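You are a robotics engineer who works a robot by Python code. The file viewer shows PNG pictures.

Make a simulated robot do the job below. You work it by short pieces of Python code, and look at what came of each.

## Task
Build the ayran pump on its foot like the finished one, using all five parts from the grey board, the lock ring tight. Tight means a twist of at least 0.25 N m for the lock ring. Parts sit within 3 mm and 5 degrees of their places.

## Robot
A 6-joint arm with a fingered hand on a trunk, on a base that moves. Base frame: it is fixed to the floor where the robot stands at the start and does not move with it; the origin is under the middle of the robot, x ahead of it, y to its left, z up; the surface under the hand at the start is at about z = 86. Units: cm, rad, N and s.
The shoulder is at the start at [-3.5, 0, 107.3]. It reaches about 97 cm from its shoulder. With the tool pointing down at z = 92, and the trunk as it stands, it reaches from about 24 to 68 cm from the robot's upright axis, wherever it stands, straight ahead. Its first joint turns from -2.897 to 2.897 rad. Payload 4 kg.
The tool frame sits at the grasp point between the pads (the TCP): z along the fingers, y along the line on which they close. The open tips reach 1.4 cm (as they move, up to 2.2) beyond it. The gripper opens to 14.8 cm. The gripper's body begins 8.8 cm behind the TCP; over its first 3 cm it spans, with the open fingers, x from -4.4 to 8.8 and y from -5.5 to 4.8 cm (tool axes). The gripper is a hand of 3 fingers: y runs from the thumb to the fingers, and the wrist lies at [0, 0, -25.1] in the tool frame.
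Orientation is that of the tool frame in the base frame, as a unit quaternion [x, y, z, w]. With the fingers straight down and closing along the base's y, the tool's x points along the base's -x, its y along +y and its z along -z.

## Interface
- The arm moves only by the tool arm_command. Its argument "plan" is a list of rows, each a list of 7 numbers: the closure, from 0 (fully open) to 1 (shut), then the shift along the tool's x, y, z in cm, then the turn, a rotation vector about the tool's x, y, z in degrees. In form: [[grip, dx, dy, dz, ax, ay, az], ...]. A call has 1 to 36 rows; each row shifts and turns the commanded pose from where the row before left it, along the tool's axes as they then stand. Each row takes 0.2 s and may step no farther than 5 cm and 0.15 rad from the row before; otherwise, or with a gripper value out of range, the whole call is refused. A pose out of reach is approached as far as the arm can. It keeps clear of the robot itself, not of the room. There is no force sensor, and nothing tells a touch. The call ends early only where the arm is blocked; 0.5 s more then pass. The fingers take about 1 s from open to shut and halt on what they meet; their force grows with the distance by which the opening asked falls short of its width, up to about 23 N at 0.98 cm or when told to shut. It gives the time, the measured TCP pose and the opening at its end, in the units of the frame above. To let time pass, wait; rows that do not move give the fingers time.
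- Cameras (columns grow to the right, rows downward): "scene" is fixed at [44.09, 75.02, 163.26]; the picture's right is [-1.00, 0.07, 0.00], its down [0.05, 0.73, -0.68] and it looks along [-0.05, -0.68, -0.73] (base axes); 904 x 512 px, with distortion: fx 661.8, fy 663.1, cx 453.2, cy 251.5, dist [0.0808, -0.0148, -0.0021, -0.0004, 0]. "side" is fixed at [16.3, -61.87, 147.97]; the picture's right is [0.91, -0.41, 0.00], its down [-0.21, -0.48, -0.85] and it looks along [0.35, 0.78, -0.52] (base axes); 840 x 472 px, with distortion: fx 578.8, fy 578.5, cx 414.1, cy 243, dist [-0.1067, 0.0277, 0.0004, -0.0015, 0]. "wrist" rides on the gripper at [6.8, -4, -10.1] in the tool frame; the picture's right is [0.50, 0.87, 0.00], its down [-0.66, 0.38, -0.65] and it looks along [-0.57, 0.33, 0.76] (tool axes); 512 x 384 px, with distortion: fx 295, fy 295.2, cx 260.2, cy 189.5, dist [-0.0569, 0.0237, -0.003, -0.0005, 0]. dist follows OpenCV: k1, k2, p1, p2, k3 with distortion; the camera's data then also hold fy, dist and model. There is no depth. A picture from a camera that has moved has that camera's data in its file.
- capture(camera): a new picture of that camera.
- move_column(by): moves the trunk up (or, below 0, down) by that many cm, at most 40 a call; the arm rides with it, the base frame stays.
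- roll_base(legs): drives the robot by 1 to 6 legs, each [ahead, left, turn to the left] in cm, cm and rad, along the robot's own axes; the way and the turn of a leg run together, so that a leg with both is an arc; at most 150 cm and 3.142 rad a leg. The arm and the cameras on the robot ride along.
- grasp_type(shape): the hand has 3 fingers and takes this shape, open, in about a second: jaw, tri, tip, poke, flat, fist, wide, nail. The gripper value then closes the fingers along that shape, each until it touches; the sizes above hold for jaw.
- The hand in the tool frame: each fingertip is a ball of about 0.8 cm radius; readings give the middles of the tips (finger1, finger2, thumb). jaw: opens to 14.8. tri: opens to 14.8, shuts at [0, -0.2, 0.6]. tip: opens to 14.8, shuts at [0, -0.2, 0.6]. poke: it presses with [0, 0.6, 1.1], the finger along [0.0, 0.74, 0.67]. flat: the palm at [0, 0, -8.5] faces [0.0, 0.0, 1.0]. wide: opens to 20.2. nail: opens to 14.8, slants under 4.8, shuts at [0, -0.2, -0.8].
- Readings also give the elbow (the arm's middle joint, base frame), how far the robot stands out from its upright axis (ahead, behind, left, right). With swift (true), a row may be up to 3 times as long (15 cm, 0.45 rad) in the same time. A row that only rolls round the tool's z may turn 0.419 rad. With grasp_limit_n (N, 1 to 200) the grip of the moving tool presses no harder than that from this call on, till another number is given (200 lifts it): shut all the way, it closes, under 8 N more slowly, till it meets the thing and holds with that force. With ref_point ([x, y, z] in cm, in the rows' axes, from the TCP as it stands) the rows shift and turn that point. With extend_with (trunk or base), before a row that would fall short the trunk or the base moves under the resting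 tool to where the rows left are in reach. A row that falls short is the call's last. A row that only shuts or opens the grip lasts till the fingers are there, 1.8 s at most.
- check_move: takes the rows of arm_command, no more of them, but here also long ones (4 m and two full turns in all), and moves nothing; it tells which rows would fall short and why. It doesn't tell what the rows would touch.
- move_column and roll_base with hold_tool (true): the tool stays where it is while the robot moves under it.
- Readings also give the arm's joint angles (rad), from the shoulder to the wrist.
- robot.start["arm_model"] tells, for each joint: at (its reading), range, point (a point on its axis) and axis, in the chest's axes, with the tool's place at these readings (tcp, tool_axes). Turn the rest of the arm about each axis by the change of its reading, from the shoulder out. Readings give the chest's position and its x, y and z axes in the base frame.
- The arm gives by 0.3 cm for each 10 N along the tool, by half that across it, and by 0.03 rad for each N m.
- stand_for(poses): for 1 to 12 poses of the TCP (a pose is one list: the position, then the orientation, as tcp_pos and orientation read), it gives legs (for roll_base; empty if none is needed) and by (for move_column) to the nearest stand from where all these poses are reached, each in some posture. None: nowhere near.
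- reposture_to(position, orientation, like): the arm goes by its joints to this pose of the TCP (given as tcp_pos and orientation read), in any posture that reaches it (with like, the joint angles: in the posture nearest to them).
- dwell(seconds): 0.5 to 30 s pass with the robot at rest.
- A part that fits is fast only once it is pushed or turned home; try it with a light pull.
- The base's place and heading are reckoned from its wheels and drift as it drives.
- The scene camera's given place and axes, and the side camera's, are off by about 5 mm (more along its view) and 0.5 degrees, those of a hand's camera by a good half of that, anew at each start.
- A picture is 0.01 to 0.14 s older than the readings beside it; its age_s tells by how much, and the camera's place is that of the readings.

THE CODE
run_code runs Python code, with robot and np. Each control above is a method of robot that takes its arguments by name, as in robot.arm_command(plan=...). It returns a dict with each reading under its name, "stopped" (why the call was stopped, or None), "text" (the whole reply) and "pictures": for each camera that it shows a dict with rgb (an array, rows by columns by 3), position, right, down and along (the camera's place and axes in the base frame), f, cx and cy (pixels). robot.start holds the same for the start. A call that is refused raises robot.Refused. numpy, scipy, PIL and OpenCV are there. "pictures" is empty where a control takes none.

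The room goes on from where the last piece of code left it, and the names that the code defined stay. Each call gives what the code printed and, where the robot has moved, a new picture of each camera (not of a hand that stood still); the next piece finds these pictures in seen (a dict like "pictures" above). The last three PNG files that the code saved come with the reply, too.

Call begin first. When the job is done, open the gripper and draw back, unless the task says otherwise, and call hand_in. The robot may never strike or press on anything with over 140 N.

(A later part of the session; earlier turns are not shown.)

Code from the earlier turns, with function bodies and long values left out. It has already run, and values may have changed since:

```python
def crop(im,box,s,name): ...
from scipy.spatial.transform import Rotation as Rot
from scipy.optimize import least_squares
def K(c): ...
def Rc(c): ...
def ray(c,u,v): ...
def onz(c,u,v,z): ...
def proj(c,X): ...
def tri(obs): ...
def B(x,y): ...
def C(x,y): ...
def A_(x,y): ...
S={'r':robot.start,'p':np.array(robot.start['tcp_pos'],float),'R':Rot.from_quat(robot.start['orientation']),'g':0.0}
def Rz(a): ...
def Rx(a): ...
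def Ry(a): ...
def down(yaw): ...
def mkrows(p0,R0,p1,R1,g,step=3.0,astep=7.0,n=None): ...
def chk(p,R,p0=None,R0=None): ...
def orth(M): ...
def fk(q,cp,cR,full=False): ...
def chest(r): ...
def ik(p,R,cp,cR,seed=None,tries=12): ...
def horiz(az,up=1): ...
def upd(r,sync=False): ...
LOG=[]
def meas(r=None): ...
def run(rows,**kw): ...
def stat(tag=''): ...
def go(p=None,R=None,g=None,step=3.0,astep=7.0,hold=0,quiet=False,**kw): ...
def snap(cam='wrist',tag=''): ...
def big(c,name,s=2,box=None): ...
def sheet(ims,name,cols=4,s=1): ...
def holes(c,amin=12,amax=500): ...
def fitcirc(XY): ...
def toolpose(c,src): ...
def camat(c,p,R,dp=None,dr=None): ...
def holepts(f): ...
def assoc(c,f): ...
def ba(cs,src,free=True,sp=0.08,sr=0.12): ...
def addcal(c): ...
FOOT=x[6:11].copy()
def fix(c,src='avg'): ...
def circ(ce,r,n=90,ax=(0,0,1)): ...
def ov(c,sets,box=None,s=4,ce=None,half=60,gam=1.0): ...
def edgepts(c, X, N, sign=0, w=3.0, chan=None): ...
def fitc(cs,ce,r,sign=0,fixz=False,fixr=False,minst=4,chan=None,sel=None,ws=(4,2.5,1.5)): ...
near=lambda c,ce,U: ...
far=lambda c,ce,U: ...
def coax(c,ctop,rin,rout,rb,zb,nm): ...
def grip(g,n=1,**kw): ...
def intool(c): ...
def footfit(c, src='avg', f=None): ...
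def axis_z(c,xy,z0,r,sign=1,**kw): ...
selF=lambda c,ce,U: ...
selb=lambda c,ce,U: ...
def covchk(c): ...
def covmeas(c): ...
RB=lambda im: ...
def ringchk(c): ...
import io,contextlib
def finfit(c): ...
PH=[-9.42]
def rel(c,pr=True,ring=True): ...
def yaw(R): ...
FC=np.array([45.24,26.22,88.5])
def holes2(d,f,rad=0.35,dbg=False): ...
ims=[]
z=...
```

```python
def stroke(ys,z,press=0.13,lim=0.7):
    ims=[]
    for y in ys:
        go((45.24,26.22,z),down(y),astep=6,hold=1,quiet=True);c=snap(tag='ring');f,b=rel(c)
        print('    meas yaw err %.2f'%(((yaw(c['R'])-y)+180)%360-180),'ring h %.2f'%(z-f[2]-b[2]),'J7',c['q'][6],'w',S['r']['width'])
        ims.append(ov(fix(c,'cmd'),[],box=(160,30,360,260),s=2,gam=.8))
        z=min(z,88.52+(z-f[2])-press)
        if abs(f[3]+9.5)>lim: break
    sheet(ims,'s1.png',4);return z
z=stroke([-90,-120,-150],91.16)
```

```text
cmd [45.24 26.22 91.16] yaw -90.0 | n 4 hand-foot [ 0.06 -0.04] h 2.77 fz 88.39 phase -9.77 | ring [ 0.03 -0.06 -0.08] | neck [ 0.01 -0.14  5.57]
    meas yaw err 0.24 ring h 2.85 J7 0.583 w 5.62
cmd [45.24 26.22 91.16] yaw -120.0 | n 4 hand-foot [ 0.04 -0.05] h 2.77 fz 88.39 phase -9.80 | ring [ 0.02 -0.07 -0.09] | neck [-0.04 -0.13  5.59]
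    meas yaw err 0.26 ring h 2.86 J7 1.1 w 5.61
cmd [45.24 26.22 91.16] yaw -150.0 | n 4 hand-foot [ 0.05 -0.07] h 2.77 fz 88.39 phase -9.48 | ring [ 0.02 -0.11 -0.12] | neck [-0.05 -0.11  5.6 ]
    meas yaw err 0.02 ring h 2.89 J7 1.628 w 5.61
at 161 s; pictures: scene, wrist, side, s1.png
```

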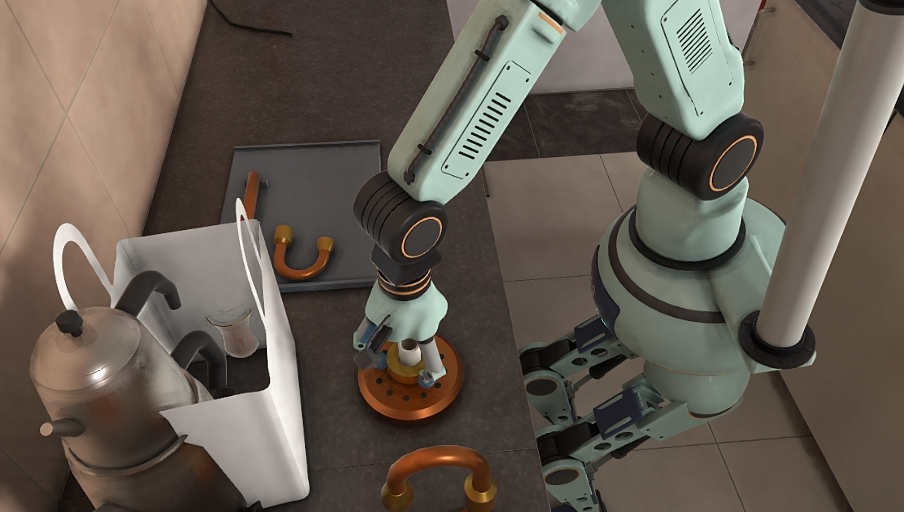

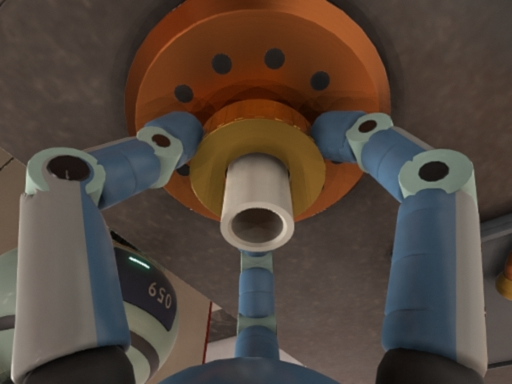

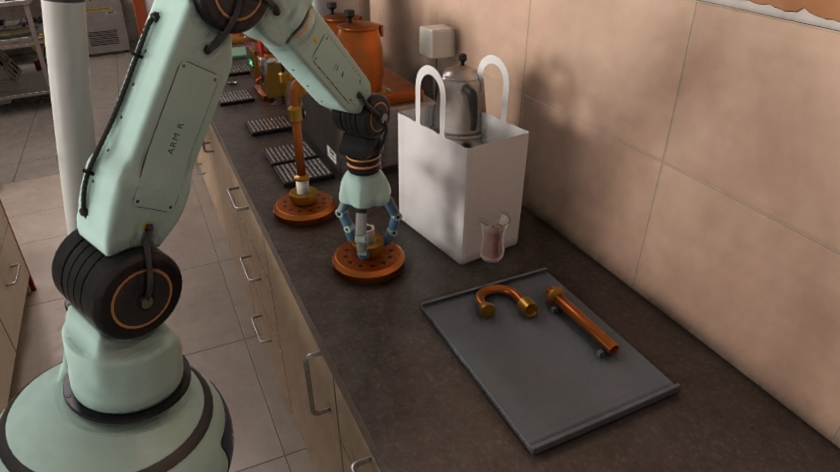

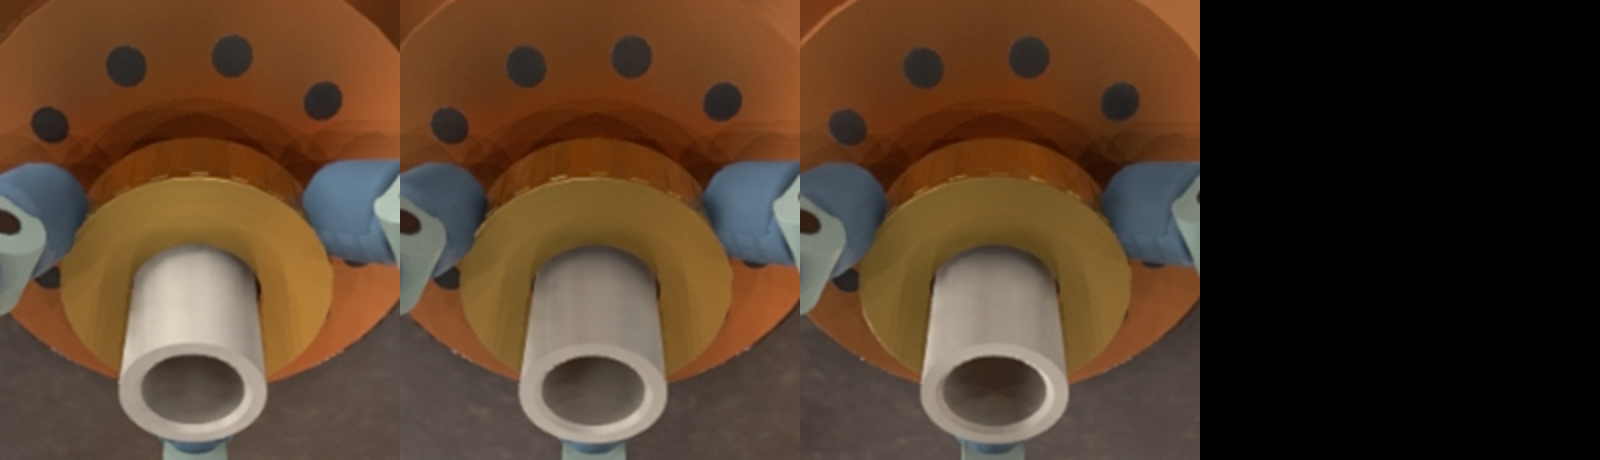

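```python
def freering(tag='ringfree'):
    c=snap(tag=tag);d=fix(c,'cmd');f0_=np.array([*FC,FOOT[3],PH[0]])
    h=holes2(d,f0_);j=h[:,0].astype(int)
    f=least_squares(lambda x:(proj(d,holepts([x[0],x[1],x[2],FOOT[3],x[3]])[j])-h[:,1:3]).ravel(),f0_[[0,1,2,4]]).x
    with contextlib.redirect_stdout(io.StringIO()):
        b=fitc([d],[f[0],f[1],f[2]+2.75],2.98,sign=0,fixr=True,chan=lambda im:im[...,1],sel=lambda c,ce,U:(U@((c['position']-ce)*[1,1,0]))/np.linalg.norm((c['position']-ce)[:2])>-0.8,ws=(4,2.5,1.5))
        nk=fitc([d],[f[0],f[1]-.05,f[2]+5.62],1.385,sign=-1,fixr=True,chan=lambda im:im[...,2],sel=far,ws=(5,3,1.5))
    o=d['position'];dd=b[:3]-o;t=((f[:2]-o[:2])@dd[:2])/(dd[:2]@dd[:2]);X=o+t*dd
    print('yaw %.0f'%yaw(c['cmd'][1]),'n',len(j),'foot',f.round(2),'ring-foot',(b[:3]-f[:3]).round(2),'onaxis h %.2f'%(X[2]-f[2]),'neck',(nk[:3]-f[:3]).round(2))
    return ov(d,[circ(b[:3],2.98,30)],box=(150,10,370,230),s=3,gam=.8),f
grip(0.46,3)
ims=[]
go((45.24,26.22,94),g=0.35,step=1,hold=1,quiet=True);ims.append(freering()[0])
go(R=down(-40),astep=8,hold=1,quiet=True);ims.append(freering()[0])
go(R=down(90),astep=8,hold=1,quiet=True);ims.append(freering()[0])
sheet(ims,'s1.png',3,0.8)
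```

```text
g 0.46 w 7.97 [[4.13, 2.36, 0.58], [-4.15, 2.36, 0.43], [-0.01, -4.78, 0.61]]
yaw -150 n 8 foot [45.12 26.32 88.44 -9.52] ring-foot [0.02 0.05 2.92] onaxis h 2.83 neck [-0.02 -0.09  5.59]
yaw -40 n 7 foot [45.21 26.21 88.45 -9.64] ring-foot [0.   0.   2.84] onaxis h 2.84 neck [ 0.06 -0.06  5.57]
yaw 90 n 8 foot [45.24 26.3  88.52 -9.66] ring-foot [-0.04  0.04  2.74] onaxis h 2.82 neck [-0.03 -0.02  5.62]
at 171 s; pictures: scene, wrist, side, s1.png
```

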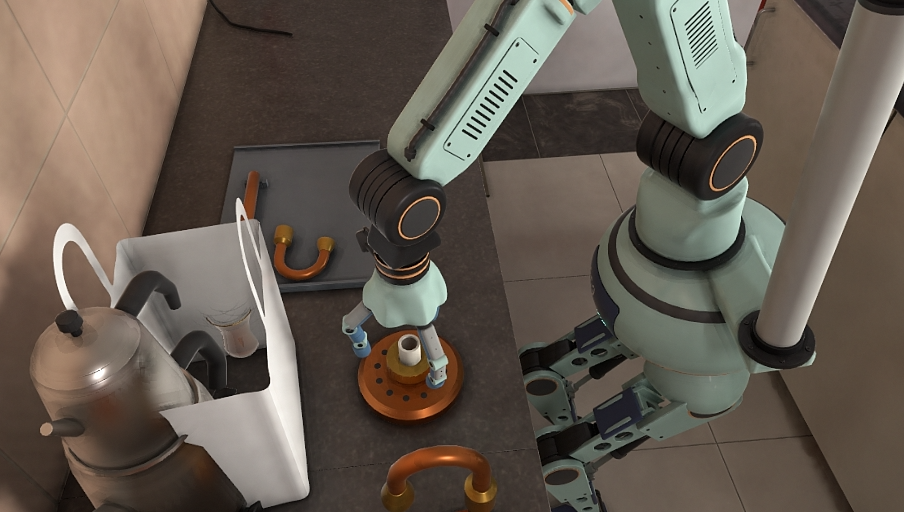

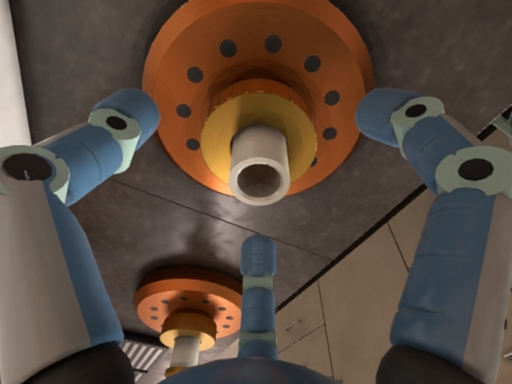

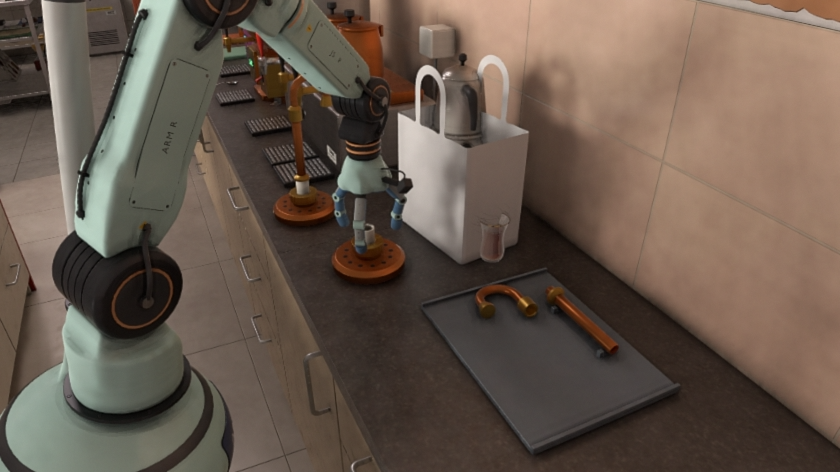

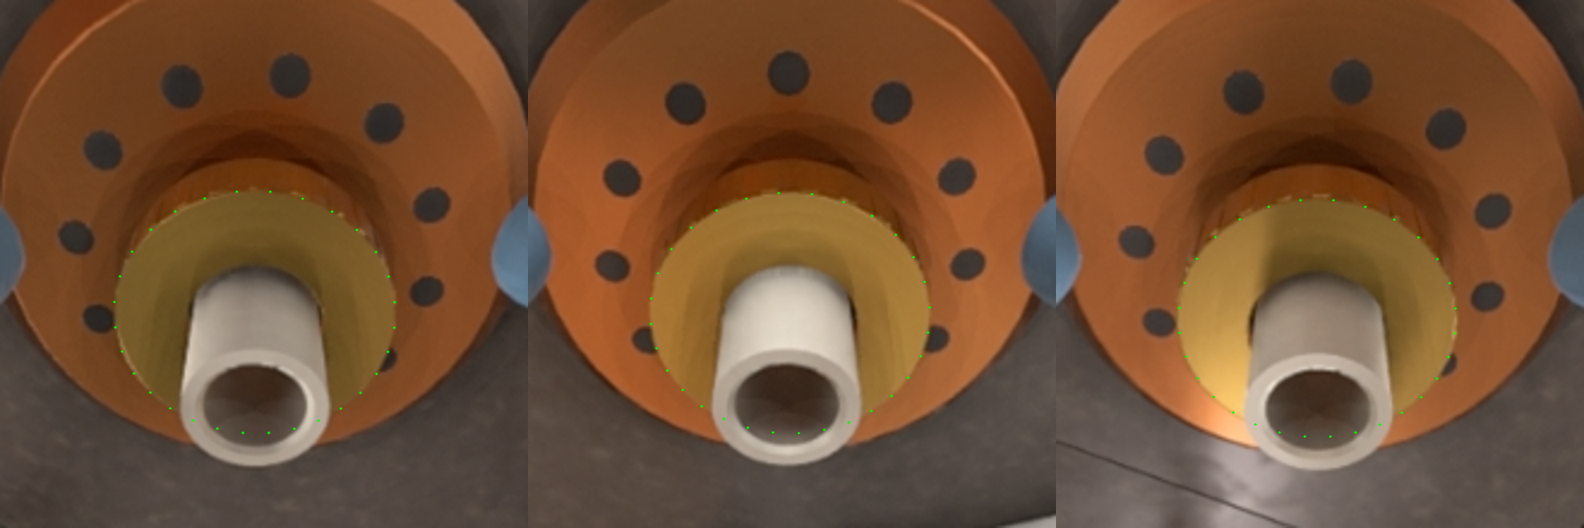

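```python
def rel2(c):
    d=fix(c,'cmd');p,R=c['cmd'];f0_=np.array([*FC,FOOT[3],PH[0]])
    h=holes2(d,f0_);j=h[:,0].astype(int)
    if len(j)<2: print('no holes');return None,None
    f=least_squares(lambda x:(proj(d,holepts([x[0],x[1],x[2],FOOT[3],x[3]])[j])-h[:,1:3]).ravel(),f0_[[0,1,2,4]]).x
    with contextlib.redirect_stdout(io.StringIO()):
        b=fitc([d],[f[0],f[1],f[2]+RH[0]],2.98,sign=0,fixr=True,fixz=True,chan=lambda im:im[...,1],sel=lambda c,ce,U:(U@((c['position']-ce)*[1,1,0]))/np.linalg.norm((c['position']-ce)[:2])>-0.75,ws=(3,2,1.5))
    o=d['position'];dd=b[:3]-o;t=((f[:2]-o[:2])@dd[:2])/(dd[:2]@dd[:2]);X=o+t*dd;RH[0]=X[2]-f[2]
    print('z %.2f yaw %.0f'%(p[2],yaw(R)),'n',len(j),'hand-foot',(p[:2]-f[:2]).round(2),'h %.2f fz %.2f phase %.2f'%(p[2]-f[2],f[2],f[3]),'ring h %.3f'%RH[0],'yawerr %.2f'%(((yaw(c['R'])-yaw(R))+180)%360-180),'w',S['r']['width'])
    return f,X[2]-f[2]
RH=[2.88]
for c in [c for c in LOG if c['tag']=='ring'][-11:]: rel2(c)
print()
go((45.23,26.26,91.35),g=0.46,step=0.8,hold=1,quiet=True)
grip(0.55,2);grip(1.0,2,grasp_limit_n=7);grip(1.0,1,grasp_limit_n=20)
def stroke(ys,z,press=0.15,lim=0.7,xy=(45.22,26.26)):
    ims=[]
    for y in ys:
        go((*xy,z),down(y),astep=6,hold=1,quiet=True);c=snap(tag='ring');f,b=rel2(c)
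        ims.append(ov(fix(c,'cmd'),[],box=(160,30,360,260),s=2,gam=.8))
        if f is None: break
        z=min(z,88.5+(z-f[2])-press)
        if abs(f[3]+9.55)>lim: break
    sheet(ims,'s1.png',4);return z
z=stroke([90,60,30,0,-30,-60,-90,-120,-150],91.2)
```

```text
z 91.50 yaw 80 n 4 hand-foot [0.01 0.04] h 2.95 fz 88.55 phase -9.57 ring h 2.949 yawerr -0.07 w 9.34
z 91.35 yaw 80 n 3 hand-foot [0.01 0.04] h 2.92 fz 88.43 phase -9.54 ring h 2.981 yawerr -0.07 w 9.34
z 91.20 yaw 80 n 3 hand-foot [0.   0.05] h 2.89 fz 88.31 phase -9.56 ring h 2.998 yawerr -0.07 w 9.34
z 91.25 yaw 60 n 4 hand-foot [0.02 0.04] h 2.90 fz 88.35 phase -9.83 ring h 2.978 yawerr 0.26 w 9.34
z 91.25 yaw 30 n 4 hand-foot [0.04 0.02] h 2.86 fz 88.39 phase -9.73 ring h 2.970 yawerr 0.27 w 9.34
z 91.21 yaw 0 n 4 hand-foot [0.05 0.  ] h 2.84 fz 88.37 phase -9.59 ring h 2.945 yawerr 0.00 w 9.34
z 91.19 yaw -30 n 4 hand-foot [0.01 0.02] h 2.82 fz 88.37 phase -9.58 ring h 2.925 yawerr -0.02 w 9.34
z 91.17 yaw -60 n 4 hand-foot [ 0.05 -0.02] h 2.79 fz 88.38 phase -9.83 ring h 2.908 yawerr 0.25 w 9.34
z 91.16 yaw -90 n 4 hand-foot [ 0.06 -0.04] h 2.77 fz 88.39 phase -9.77 ring h 2.890 yawerr 0.24 w 9.34
z 91.16 yaw -120 n 4 hand-foot [ 0.04 -0.05] h 2.77 fz 88.39 phase -9.80 ring h 2.868 yawerr 0.26 w 9.34
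z 91.16 yaw -150 n 4 hand-foot [ 0.05 -0.07] h 2.77 fz 88.39 phase -9.48 ring h 2.836 yawerr 0.02 w 9.34

g 0.55 w 6.65 [[3.47, 1.94, 0.56], [-3.45, 2.12, 0.66], [0.1, -4.09, 0.56]]
g 1.0 w 5.59 [[3.11, 1.76, 0.51], [-3.11, 1.74, 0.65], [-0.08, -3.57, 0.62]]
g 1.0 w 5.46 [[2.99, 1.79, 0.48], [-3.01, 1.77, 0.56], [-0.03, -3.39, 0.51]]
z 91.20 yaw 90 n 5 hand-foot [ 0.03 -0.03] h 2.91 fz 88.29 phase -9.60 ring h 2.867 yawerr 0.16 w 5.5
z 91.20 yaw 60 n 4 hand-foot [ 0.02 -0.04] h 2.86 fz 88.34 phase -10.04 ring h 2.860 yawerr 0.26 w 5.5
z 91.20 yaw 30 n 4 hand-foot [-0.06 -0.03] h 2.86 fz 88.34 phase -10.00 ring h 2.843 yawerr 0.38 w 5.5
z 91.20 yaw 0 n 4 hand-foot [-0.04  0.  ] h 2.85 fz 88.35 phase -10.08 ring h 2.813 yawerr 0.46 w 5.5
z 91.20 yaw -30 n 4 hand-foot [-0.04  0.04] h 2.82 fz 88.38 phase -10.07 ring h 2.798 yawerr 0.45 w 5.5
z 91.17 yaw -60 n 4 hand-foot [-0.04  0.05] h 2.79 fz 88.37 phase -9.87 ring h 2.774 yawerr 0.25 w 5.5
z 91.14 yaw -90 n 4 hand-foot [-0.01  0.06] h 2.78 fz 88.36 phase -9.94 ring h 2.753 yawerr 0.32 w 5.5
z 91.13 yaw -120 n 4 hand-foot [0.04 0.04] h 2.76 fz 88.37 phase -10.00 ring h 2.741 yawerr 0.26 w 5.52
z 91.11 yaw -150 n 5 hand-foot [0.05 0.04] h 2.75 fz 88.37 phase -9.84 ring h 2.719 yawerr 0.13 w 5.49
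at 186 s; pictures: scene, wrist, side, s1.png
```

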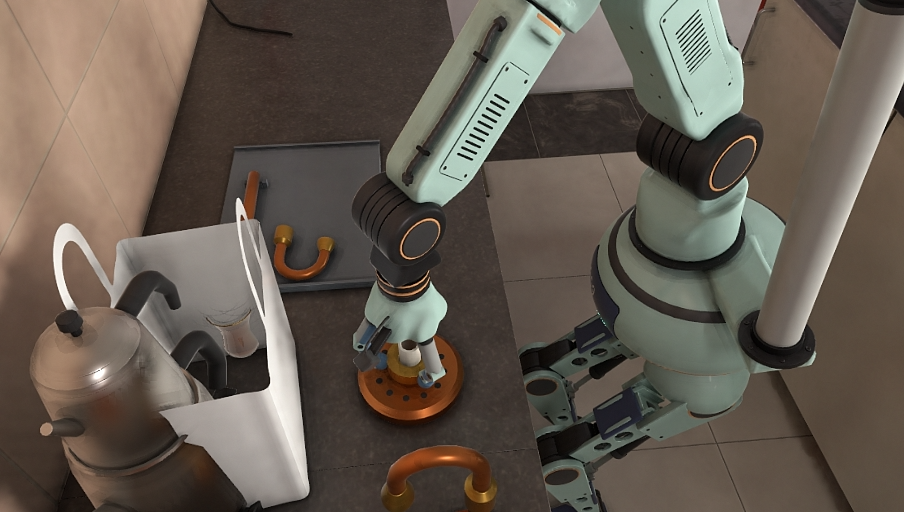

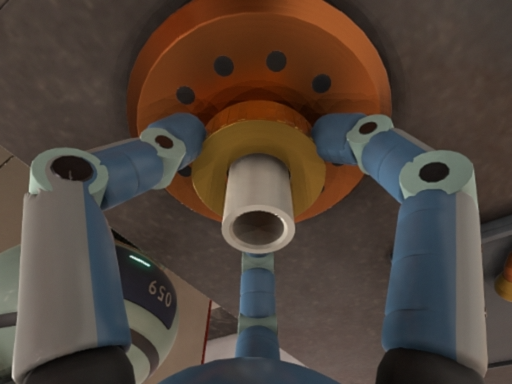

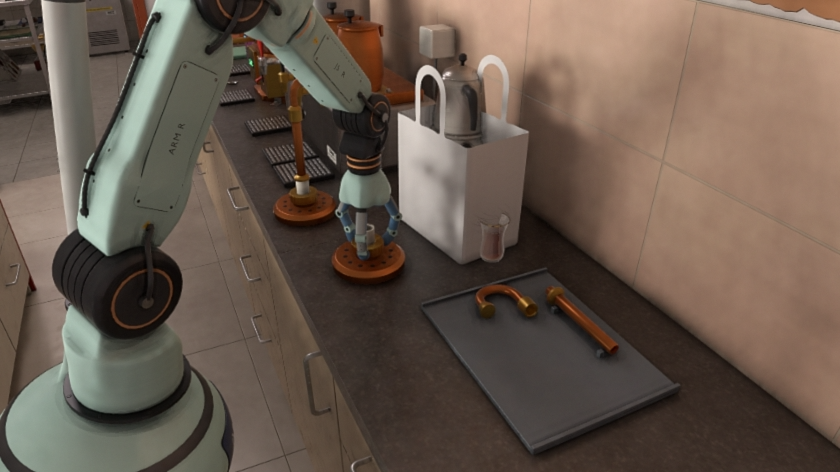

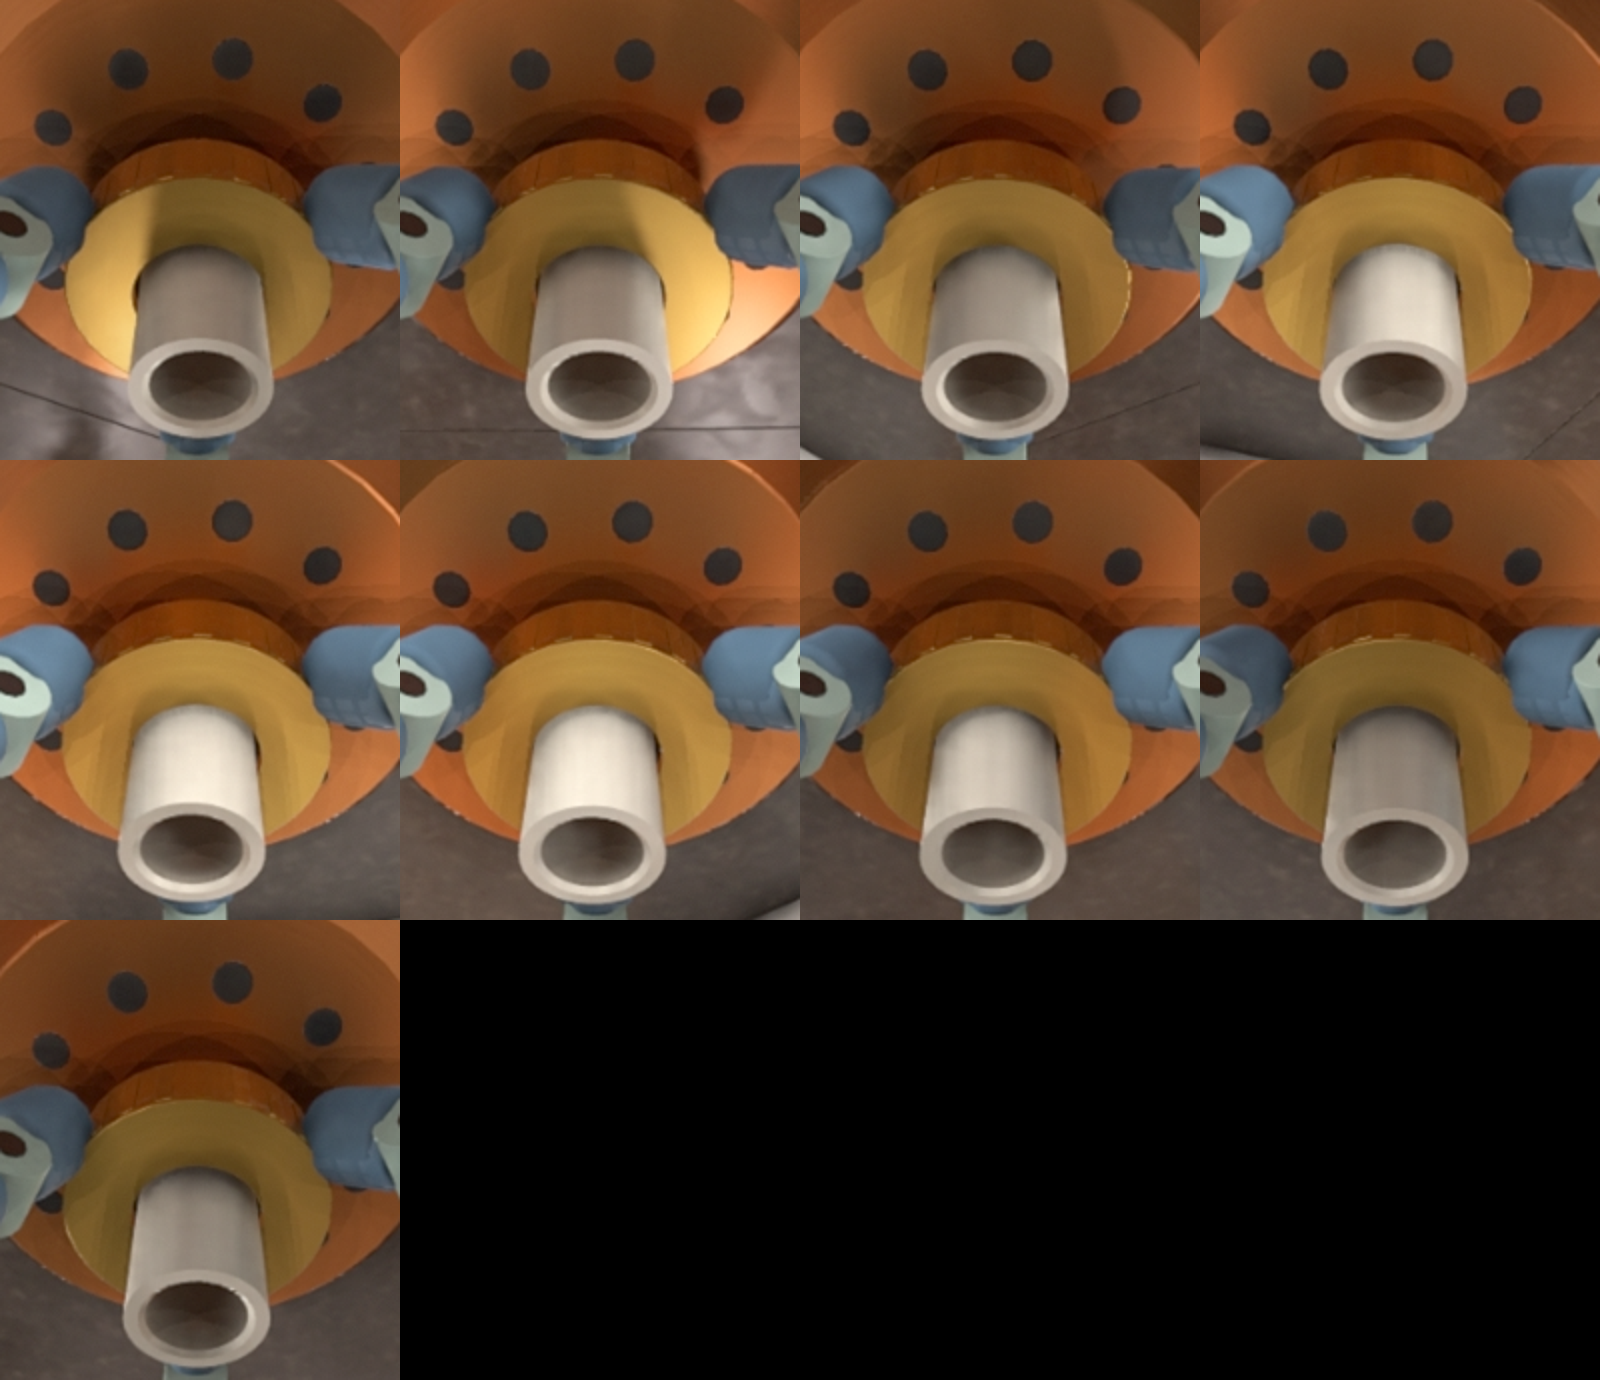

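```python
def regrip(y,z,lim=20,xy=(45.22,26.26)):
    grip(0.46,3)
    go((*xy,z+0.3),down(y),astep=8,hold=1,quiet=True)
    go((*xy,z),hold=1,quiet=True)
    c=snap(tag='ringopen');rel2(c)
    grip(0.55,2);grip(1.0,2,grasp_limit_n=7);grip(1.0,1,grasp_limit_n=lim)
regrip(90,91.12)
z=stroke([60,30,0,-20,-40,-55,-70,-85,-100,-115,-130,-145],91.03,lim=0.9)
```

```text
g 0.46 w 7.96 [[4.22, 2.36, 0.63], [-4.09, 2.45, 0.61], [0.04, -4.8, 0.56]]
no holes
g 0.55 w 6.67 [[3.48, 2.06, 0.6], [-3.55, 2.05, 0.54], [0.02, -4.05, 0.51]]
g 1.0 w 5.44 [[2.97, 1.73, 0.52], [-3.05, 1.75, 0.52], [-0.02, -3.51, 0.61]]
g 1.0 w 5.45 [[2.89, 1.73, 0.5], [-3.05, 1.75, 0.52], [-0.02, -3.51, 0.61]]
no holes
at 194 s; pictures: scene, wrist, side, s1.png
```

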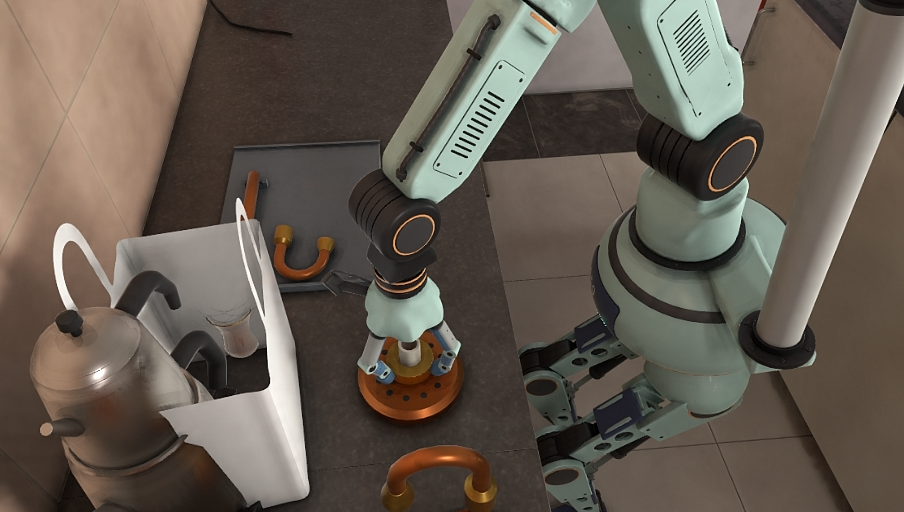

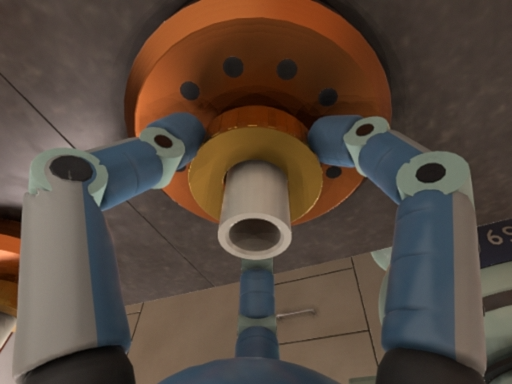

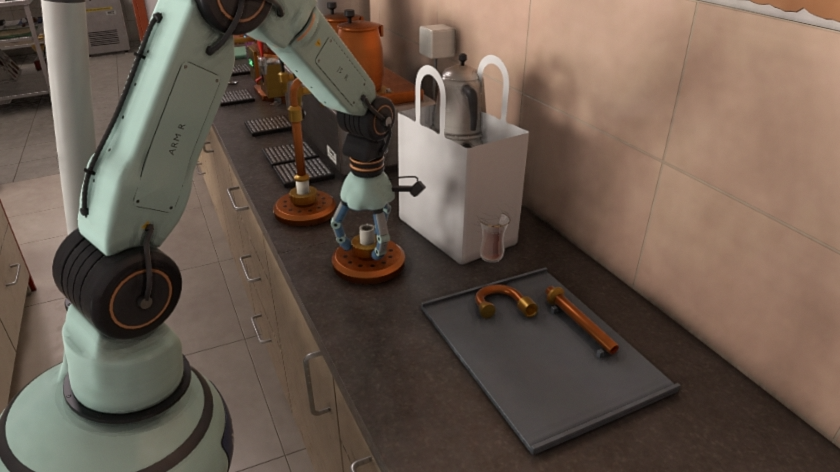

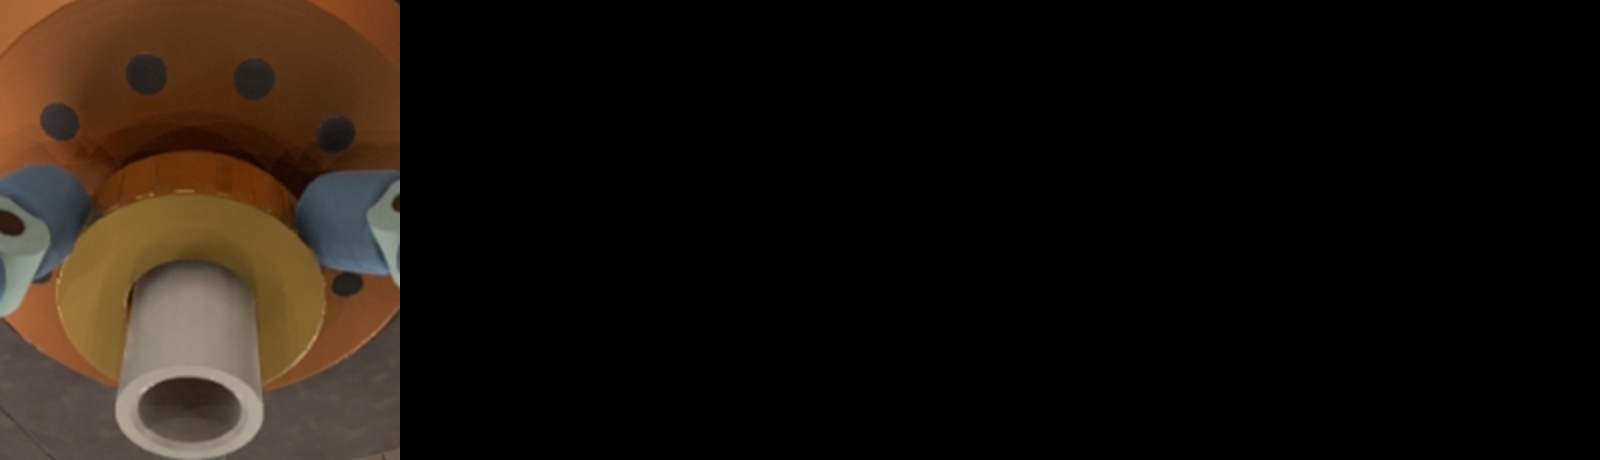

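```python
print(S['r']['text'])
print('believed',S['p'],yaw(S['R']))
r=robot.arm_command(plan=[[0.42,0,0,0,0,0,0]]*3);S['g']=0.42;S['r']=r;print(r['text'])
p,R=meas();print(yaw(R),(R*down(yaw(R)).inv()).as_rotvec(degrees=True))
```

```text
clock: 194.2
tcp_pos: [45.5, 26.17, 91.12]
orientation: [0.898, -0.44, -0.011, -0.008]
width: 5.44
shape: tri
fingertips: [[2.82, 1.73, 0.51], [-3.18, 1.69, 0.59], [-0.1, -3.53, 0.52]]
joint angles: [-0.475, 0.286, 0.0, 1.981, -0.075, 0.726, 3.009]
elbow: [23.99, 12.48, 139.22]
out of reach, approached as far as the arm can: row 1 (row 1: joint 6 at its end (1 is at the shoulder); short by 0.3 cm and 0.07 rad)
joints allow a turn about the tool's z of: [0.0, -5.934]
trunk travel left (down, up): [-22.5, 9.2]
robot x, y, heading: [9.06, 5.47, -0.002]
stands out: [47.0, 30.2, 34.9, 26.0]
chest position: [2.36, 5.8, 107.67]
chest axes: [[0.9857, 0.0003, -0.1685], [-0.0004, 1.0, -0.0005], [0.1685, 0.0006, 0.9857]]
believed [45.22 26.26 91.03] 59.99999999999993
clock: 195.7
tcp_pos: [45.53, 26.02, 91.28]
orientation: [0.897, -0.441, -0.012, -0.009]
width: 8.55
shape: tri
fingertips: [[4.38, 2.62, 0.61], [-4.45, 2.56, 0.58], [0.0, -5.07, 0.55]]
joint angles: [-0.473, 0.284, 0.0, 1.981, -0.073, 0.726, 3.005]
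elbow: [24.13, 12.2, 139.28]
joints allow a turn about the tool's z of: [0.0, -5.934]
trunk travel left (down, up): [-22.5, 9.2]
robot x, y, heading: [9.06, 5.47, -0.002]
stands out: [47.1, 30.2, 34.8, 26.0]
chest position: [2.38, 5.74, 107.67]
chest axes: [[0.9857, 0.0002, -0.1686], [-0.0002, 1.0, 0.0], [0.1686, 0.0, 0.9857]]
127.62853272986814 [1.53 0.78 0.01]
at 196 s; pictures: scene, wrist, side
```

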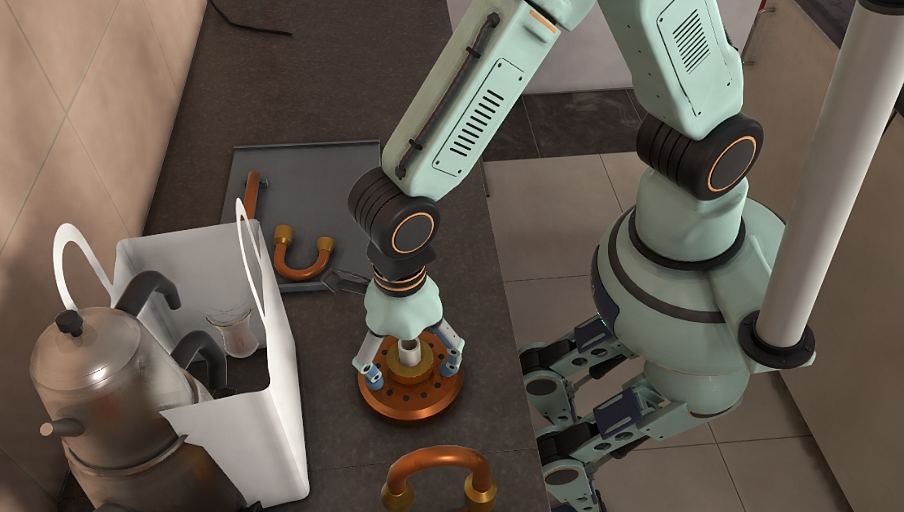

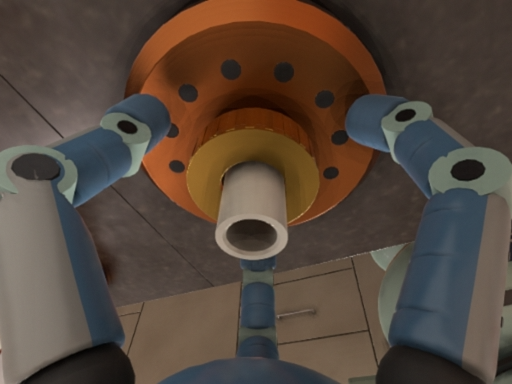

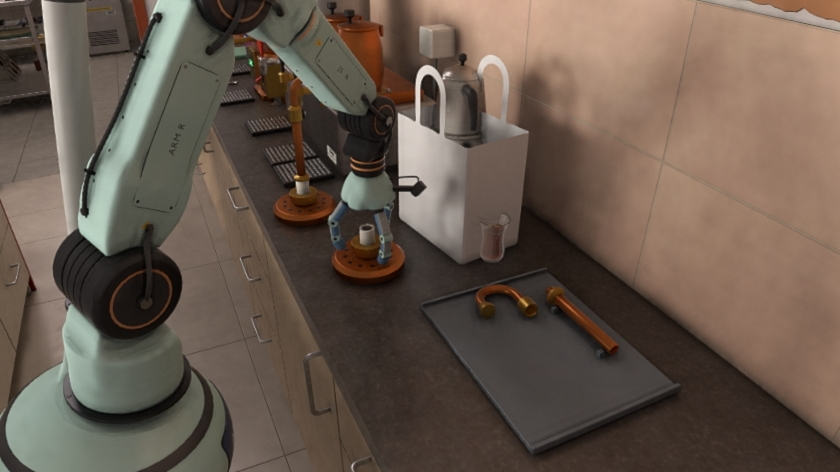

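```python
def run(rows,**kw):
    r=None
    for i in range(0,len(rows),36):
        ch=rows[i:i+36]
        r=robot.arm_command(plan=ch,**kw); S['r']=r
        if r['stopped'] or 'out of reach' in r['text']:
            upd(r,True); S['g']=ch[-1][0]; raise RuntimeError('SHORT: '+str(r['stopped'])+'\n'+r['text'])
        for row in ch:
            S['p']=S['p']+S['R'].apply(row[1:4]); S['R']=S['R']*Rot.from_rotvec(row[4:7],degrees=True); S['g']=row[0]
    return r
upd(S['r'],True)
errs=[]
for p,y in [((45.1,26.25,92.5),135),((45.1,26.25,92.5),-160),((45.2,26.25,92.5),-100),((45.2,26.25,92.5),-40),((45.2,26.25,92.5),30),((45.2,26.25,92.5),90)]:
    go(p,down(y),astep=8,hold=1);pm,Rm=meas()
    errs.append(np.r_[S['R'].inv().apply(pm-S['p']),(S['R'].inv()*Rm).as_rotvec(degrees=True),pm-S['p'],(Rm*S['R'].inv()).as_rotvec(degrees=True)])
print(np.array(errs))
```

```text
tcp [45.03 26.41 92.33] err [-0.07  0.16 -0.17] rot err(base,deg) [-0.36  0.03  0.23] w 8.55 q [-0.5   0.26  0.    1.98 -0.13  0.76  2.94] t 196.3
 tcp [45.08 26.36 92.31] err [-0.02  0.11 -0.19] rot err(base,deg) [-0.11 -0.02  0.04] w 8.55 q [-0.5   0.26  0.    1.98 -0.12  0.76  1.8 ] t 198.4
 tcp [45.18 26.29 92.3 ] err [-0.02  0.04 -0.2 ] rot err(base,deg) [-0.15  0.18 -0.07] w 8.55 q [-0.5   0.26  0.    1.98 -0.12  0.76  0.76] t 200.3
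 tcp [45.19 26.28 92.3 ] err [-0.01  0.03 -0.2 ] rot err(base,deg) [-0.    0.    0.23] w 8.55 q [-0.5   0.26  0.    1.98 -0.12  0.75 -0.29] t 202.4
 tcp [45.15 26.27 92.32] err [-0.05  0.02 -0.18] rot err(base,deg) [-0.39  0.13 -0.2 ] w 8.55 q [-0.5   0.26  0.    1.97 -0.12  0.76 -1.51] t 204.5
 tcp [45.2  26.34 92.35] err [-0.    0.09 -0.15] rot err(base,deg) [-0.41 -0.08 -0.  ] w 8.55 q [-0.5   0.26  0.    1.98 -0.13  0.76 -2.55] t 206.5
[[-0.16 -0.06  0.17 -0.27  0.24 -0.23 -0.07  0.16 -0.17 -0.36  0.03  0.23]
 [ 0.02 -0.11  0.19 -0.11 -0.02 -0.04 -0.02  0.11 -0.19 -0.11 -0.02  0.04]
 [ 0.04 -0.03  0.2   0.15 -0.18  0.07 -0.02  0.04 -0.2  -0.15  0.18 -0.07]
 [ 0.03  0.02  0.2   0.    0.   -0.23 -0.01  0.03 -0.2  -0.    0.    0.23]
 [ 0.03  0.04  0.18  0.27  0.31  0.2  -0.05  0.02 -0.18 -0.39  0.13 -0.2 ]
 [-0.09  0.    0.15  0.08  0.41  0.   -0.    0.09 -0.15 -0.41 -0.08 -0.  ]]
at 206 s; pictures: scene, wrist, side
```

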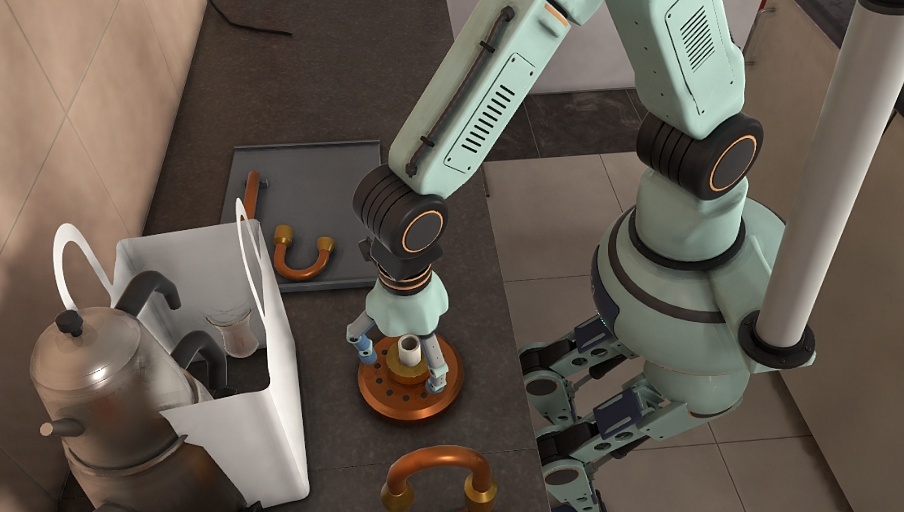

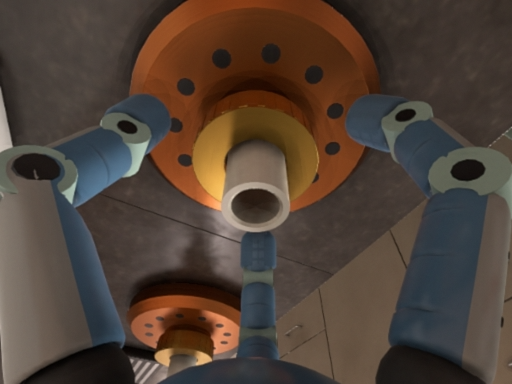

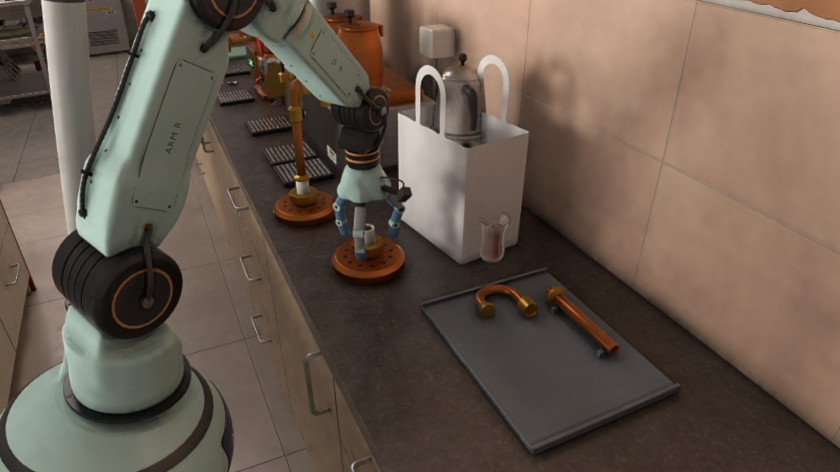

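```python
S['p']=S['p']+[-0.05,-0.02,-0.17];S['R']=Rot.from_rotvec([-0.17,0.08,0.08],degrees=True)*S['R']
def regrip(y,z,lim=20,xy=(45.22,26.26)):
    grip(0.46,3)
    y0=yaw(S['R'])
    if y0<-30 and y>30: go((*xy,z+0.3),down((y0+y)/2),astep=8,quiet=True)
    go((*xy,z+0.3),down(y),astep=8,hold=1,quiet=True)
    go((*xy,z),hold=1,quiet=True)
    c=snap(tag='ringopen');f,_=rel2(c)
    if f is None: raise RuntimeError('no foot')
    grip(0.55,2);grip(1.0,2,grasp_limit_n=7);grip(1.0,1,grasp_limit_n=lim)
regrip(90,91.12)
z=stroke([60,30,0,-20,-40,-55,-70,-85,-100,-115,-130,-145],91.03,lim=0.9)
```

```text
g 0.46 w 7.94 [[4.09, 2.38, 0.56], [-4.2, 2.45, 0.62], [-0.04, -4.72, 0.63]]
z 91.12 yaw 90 n 6 hand-foot [-0.05 -0.13] h 2.57 fz 88.55 phase -9.35 ring h 2.705 yawerr -0.16 w 7.96
g 0.55 w 6.62 [[3.53, 2.02, 0.6], [-3.53, 1.99, 0.64], [-0.04, -4.12, 0.66]]
g 1.0 w 5.43 [[3.04, 1.71, 0.58], [-3.15, 1.71, 0.64], [-0.03, -3.52, 0.63]]
g 1.0 w 5.38 [[2.92, 1.7, 0.54], [-3.03, 1.79, 0.52], [-0.03, -3.39, 0.6]]
z 91.03 yaw 60 n 4 hand-foot [-0.04 -0.09] h 2.52 fz 88.51 phase -9.44 ring h 2.697 yawerr -0.10 w 5.36
z 90.87 yaw 30 n 4 hand-foot [-0.08 -0.06] h 2.49 fz 88.38 phase -9.36 ring h 2.669 yawerr -0.23 w 5.36
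z 90.84 yaw 0 n 4 hand-foot [-0.11 -0.02] h 2.44 fz 88.39 phase -9.86 ring h 2.648 yawerr 0.34 w 5.36
z 90.79 yaw -20 n 5 hand-foot [-0.11  0.02] h 2.42 fz 88.37 phase -9.51 ring h 2.643 yawerr -0.04 w 5.36
z 90.77 yaw -40 n 3 hand-foot [-0.1   0.04] h 2.41 fz 88.36 phase -9.23 ring h 2.632 yawerr -0.35 w 5.36
z 90.76 yaw -55 n 5 hand-foot [-0.09  0.07] h 2.40 fz 88.36 phase -9.46 ring h 2.616 yawerr -0.03 w 5.36
z 90.75 yaw -70 n 3 hand-foot [-0.07  0.09] h 2.41 fz 88.34 phase -9.41 ring h 2.602 yawerr -0.21 w 5.36
z 90.75 yaw -85 n 5 hand-foot [-0.05  0.1 ] h 2.38 fz 88.37 phase -9.24 ring h 2.593 yawerr -0.38 w 5.39
z 90.73 yaw -100 n 3 hand-foot [-0.05  0.1 ] h 2.38 fz 88.35 phase -9.58 ring h 2.574 yawerr 0.18 w 5.4
z 90.73 yaw -115 n 5 hand-foot [-0.03  0.11] h 2.38 fz 88.35 phase -9.67 ring h 2.571 yawerr 0.09 w 5.41
z 90.73 yaw -130 n 3 hand-foot [0.   0.11] h 2.34 fz 88.39 phase -9.45 ring h 2.562 yawerr -0.10 w 5.42
z 90.69 yaw -145 n 5 hand-foot [0.05 0.1 ] h 2.33 fz 88.35 phase -9.45 ring h 2.553 yawerr -0.09 w 5.42
at 224 s; pictures: scene, wrist, side, s1.png
```

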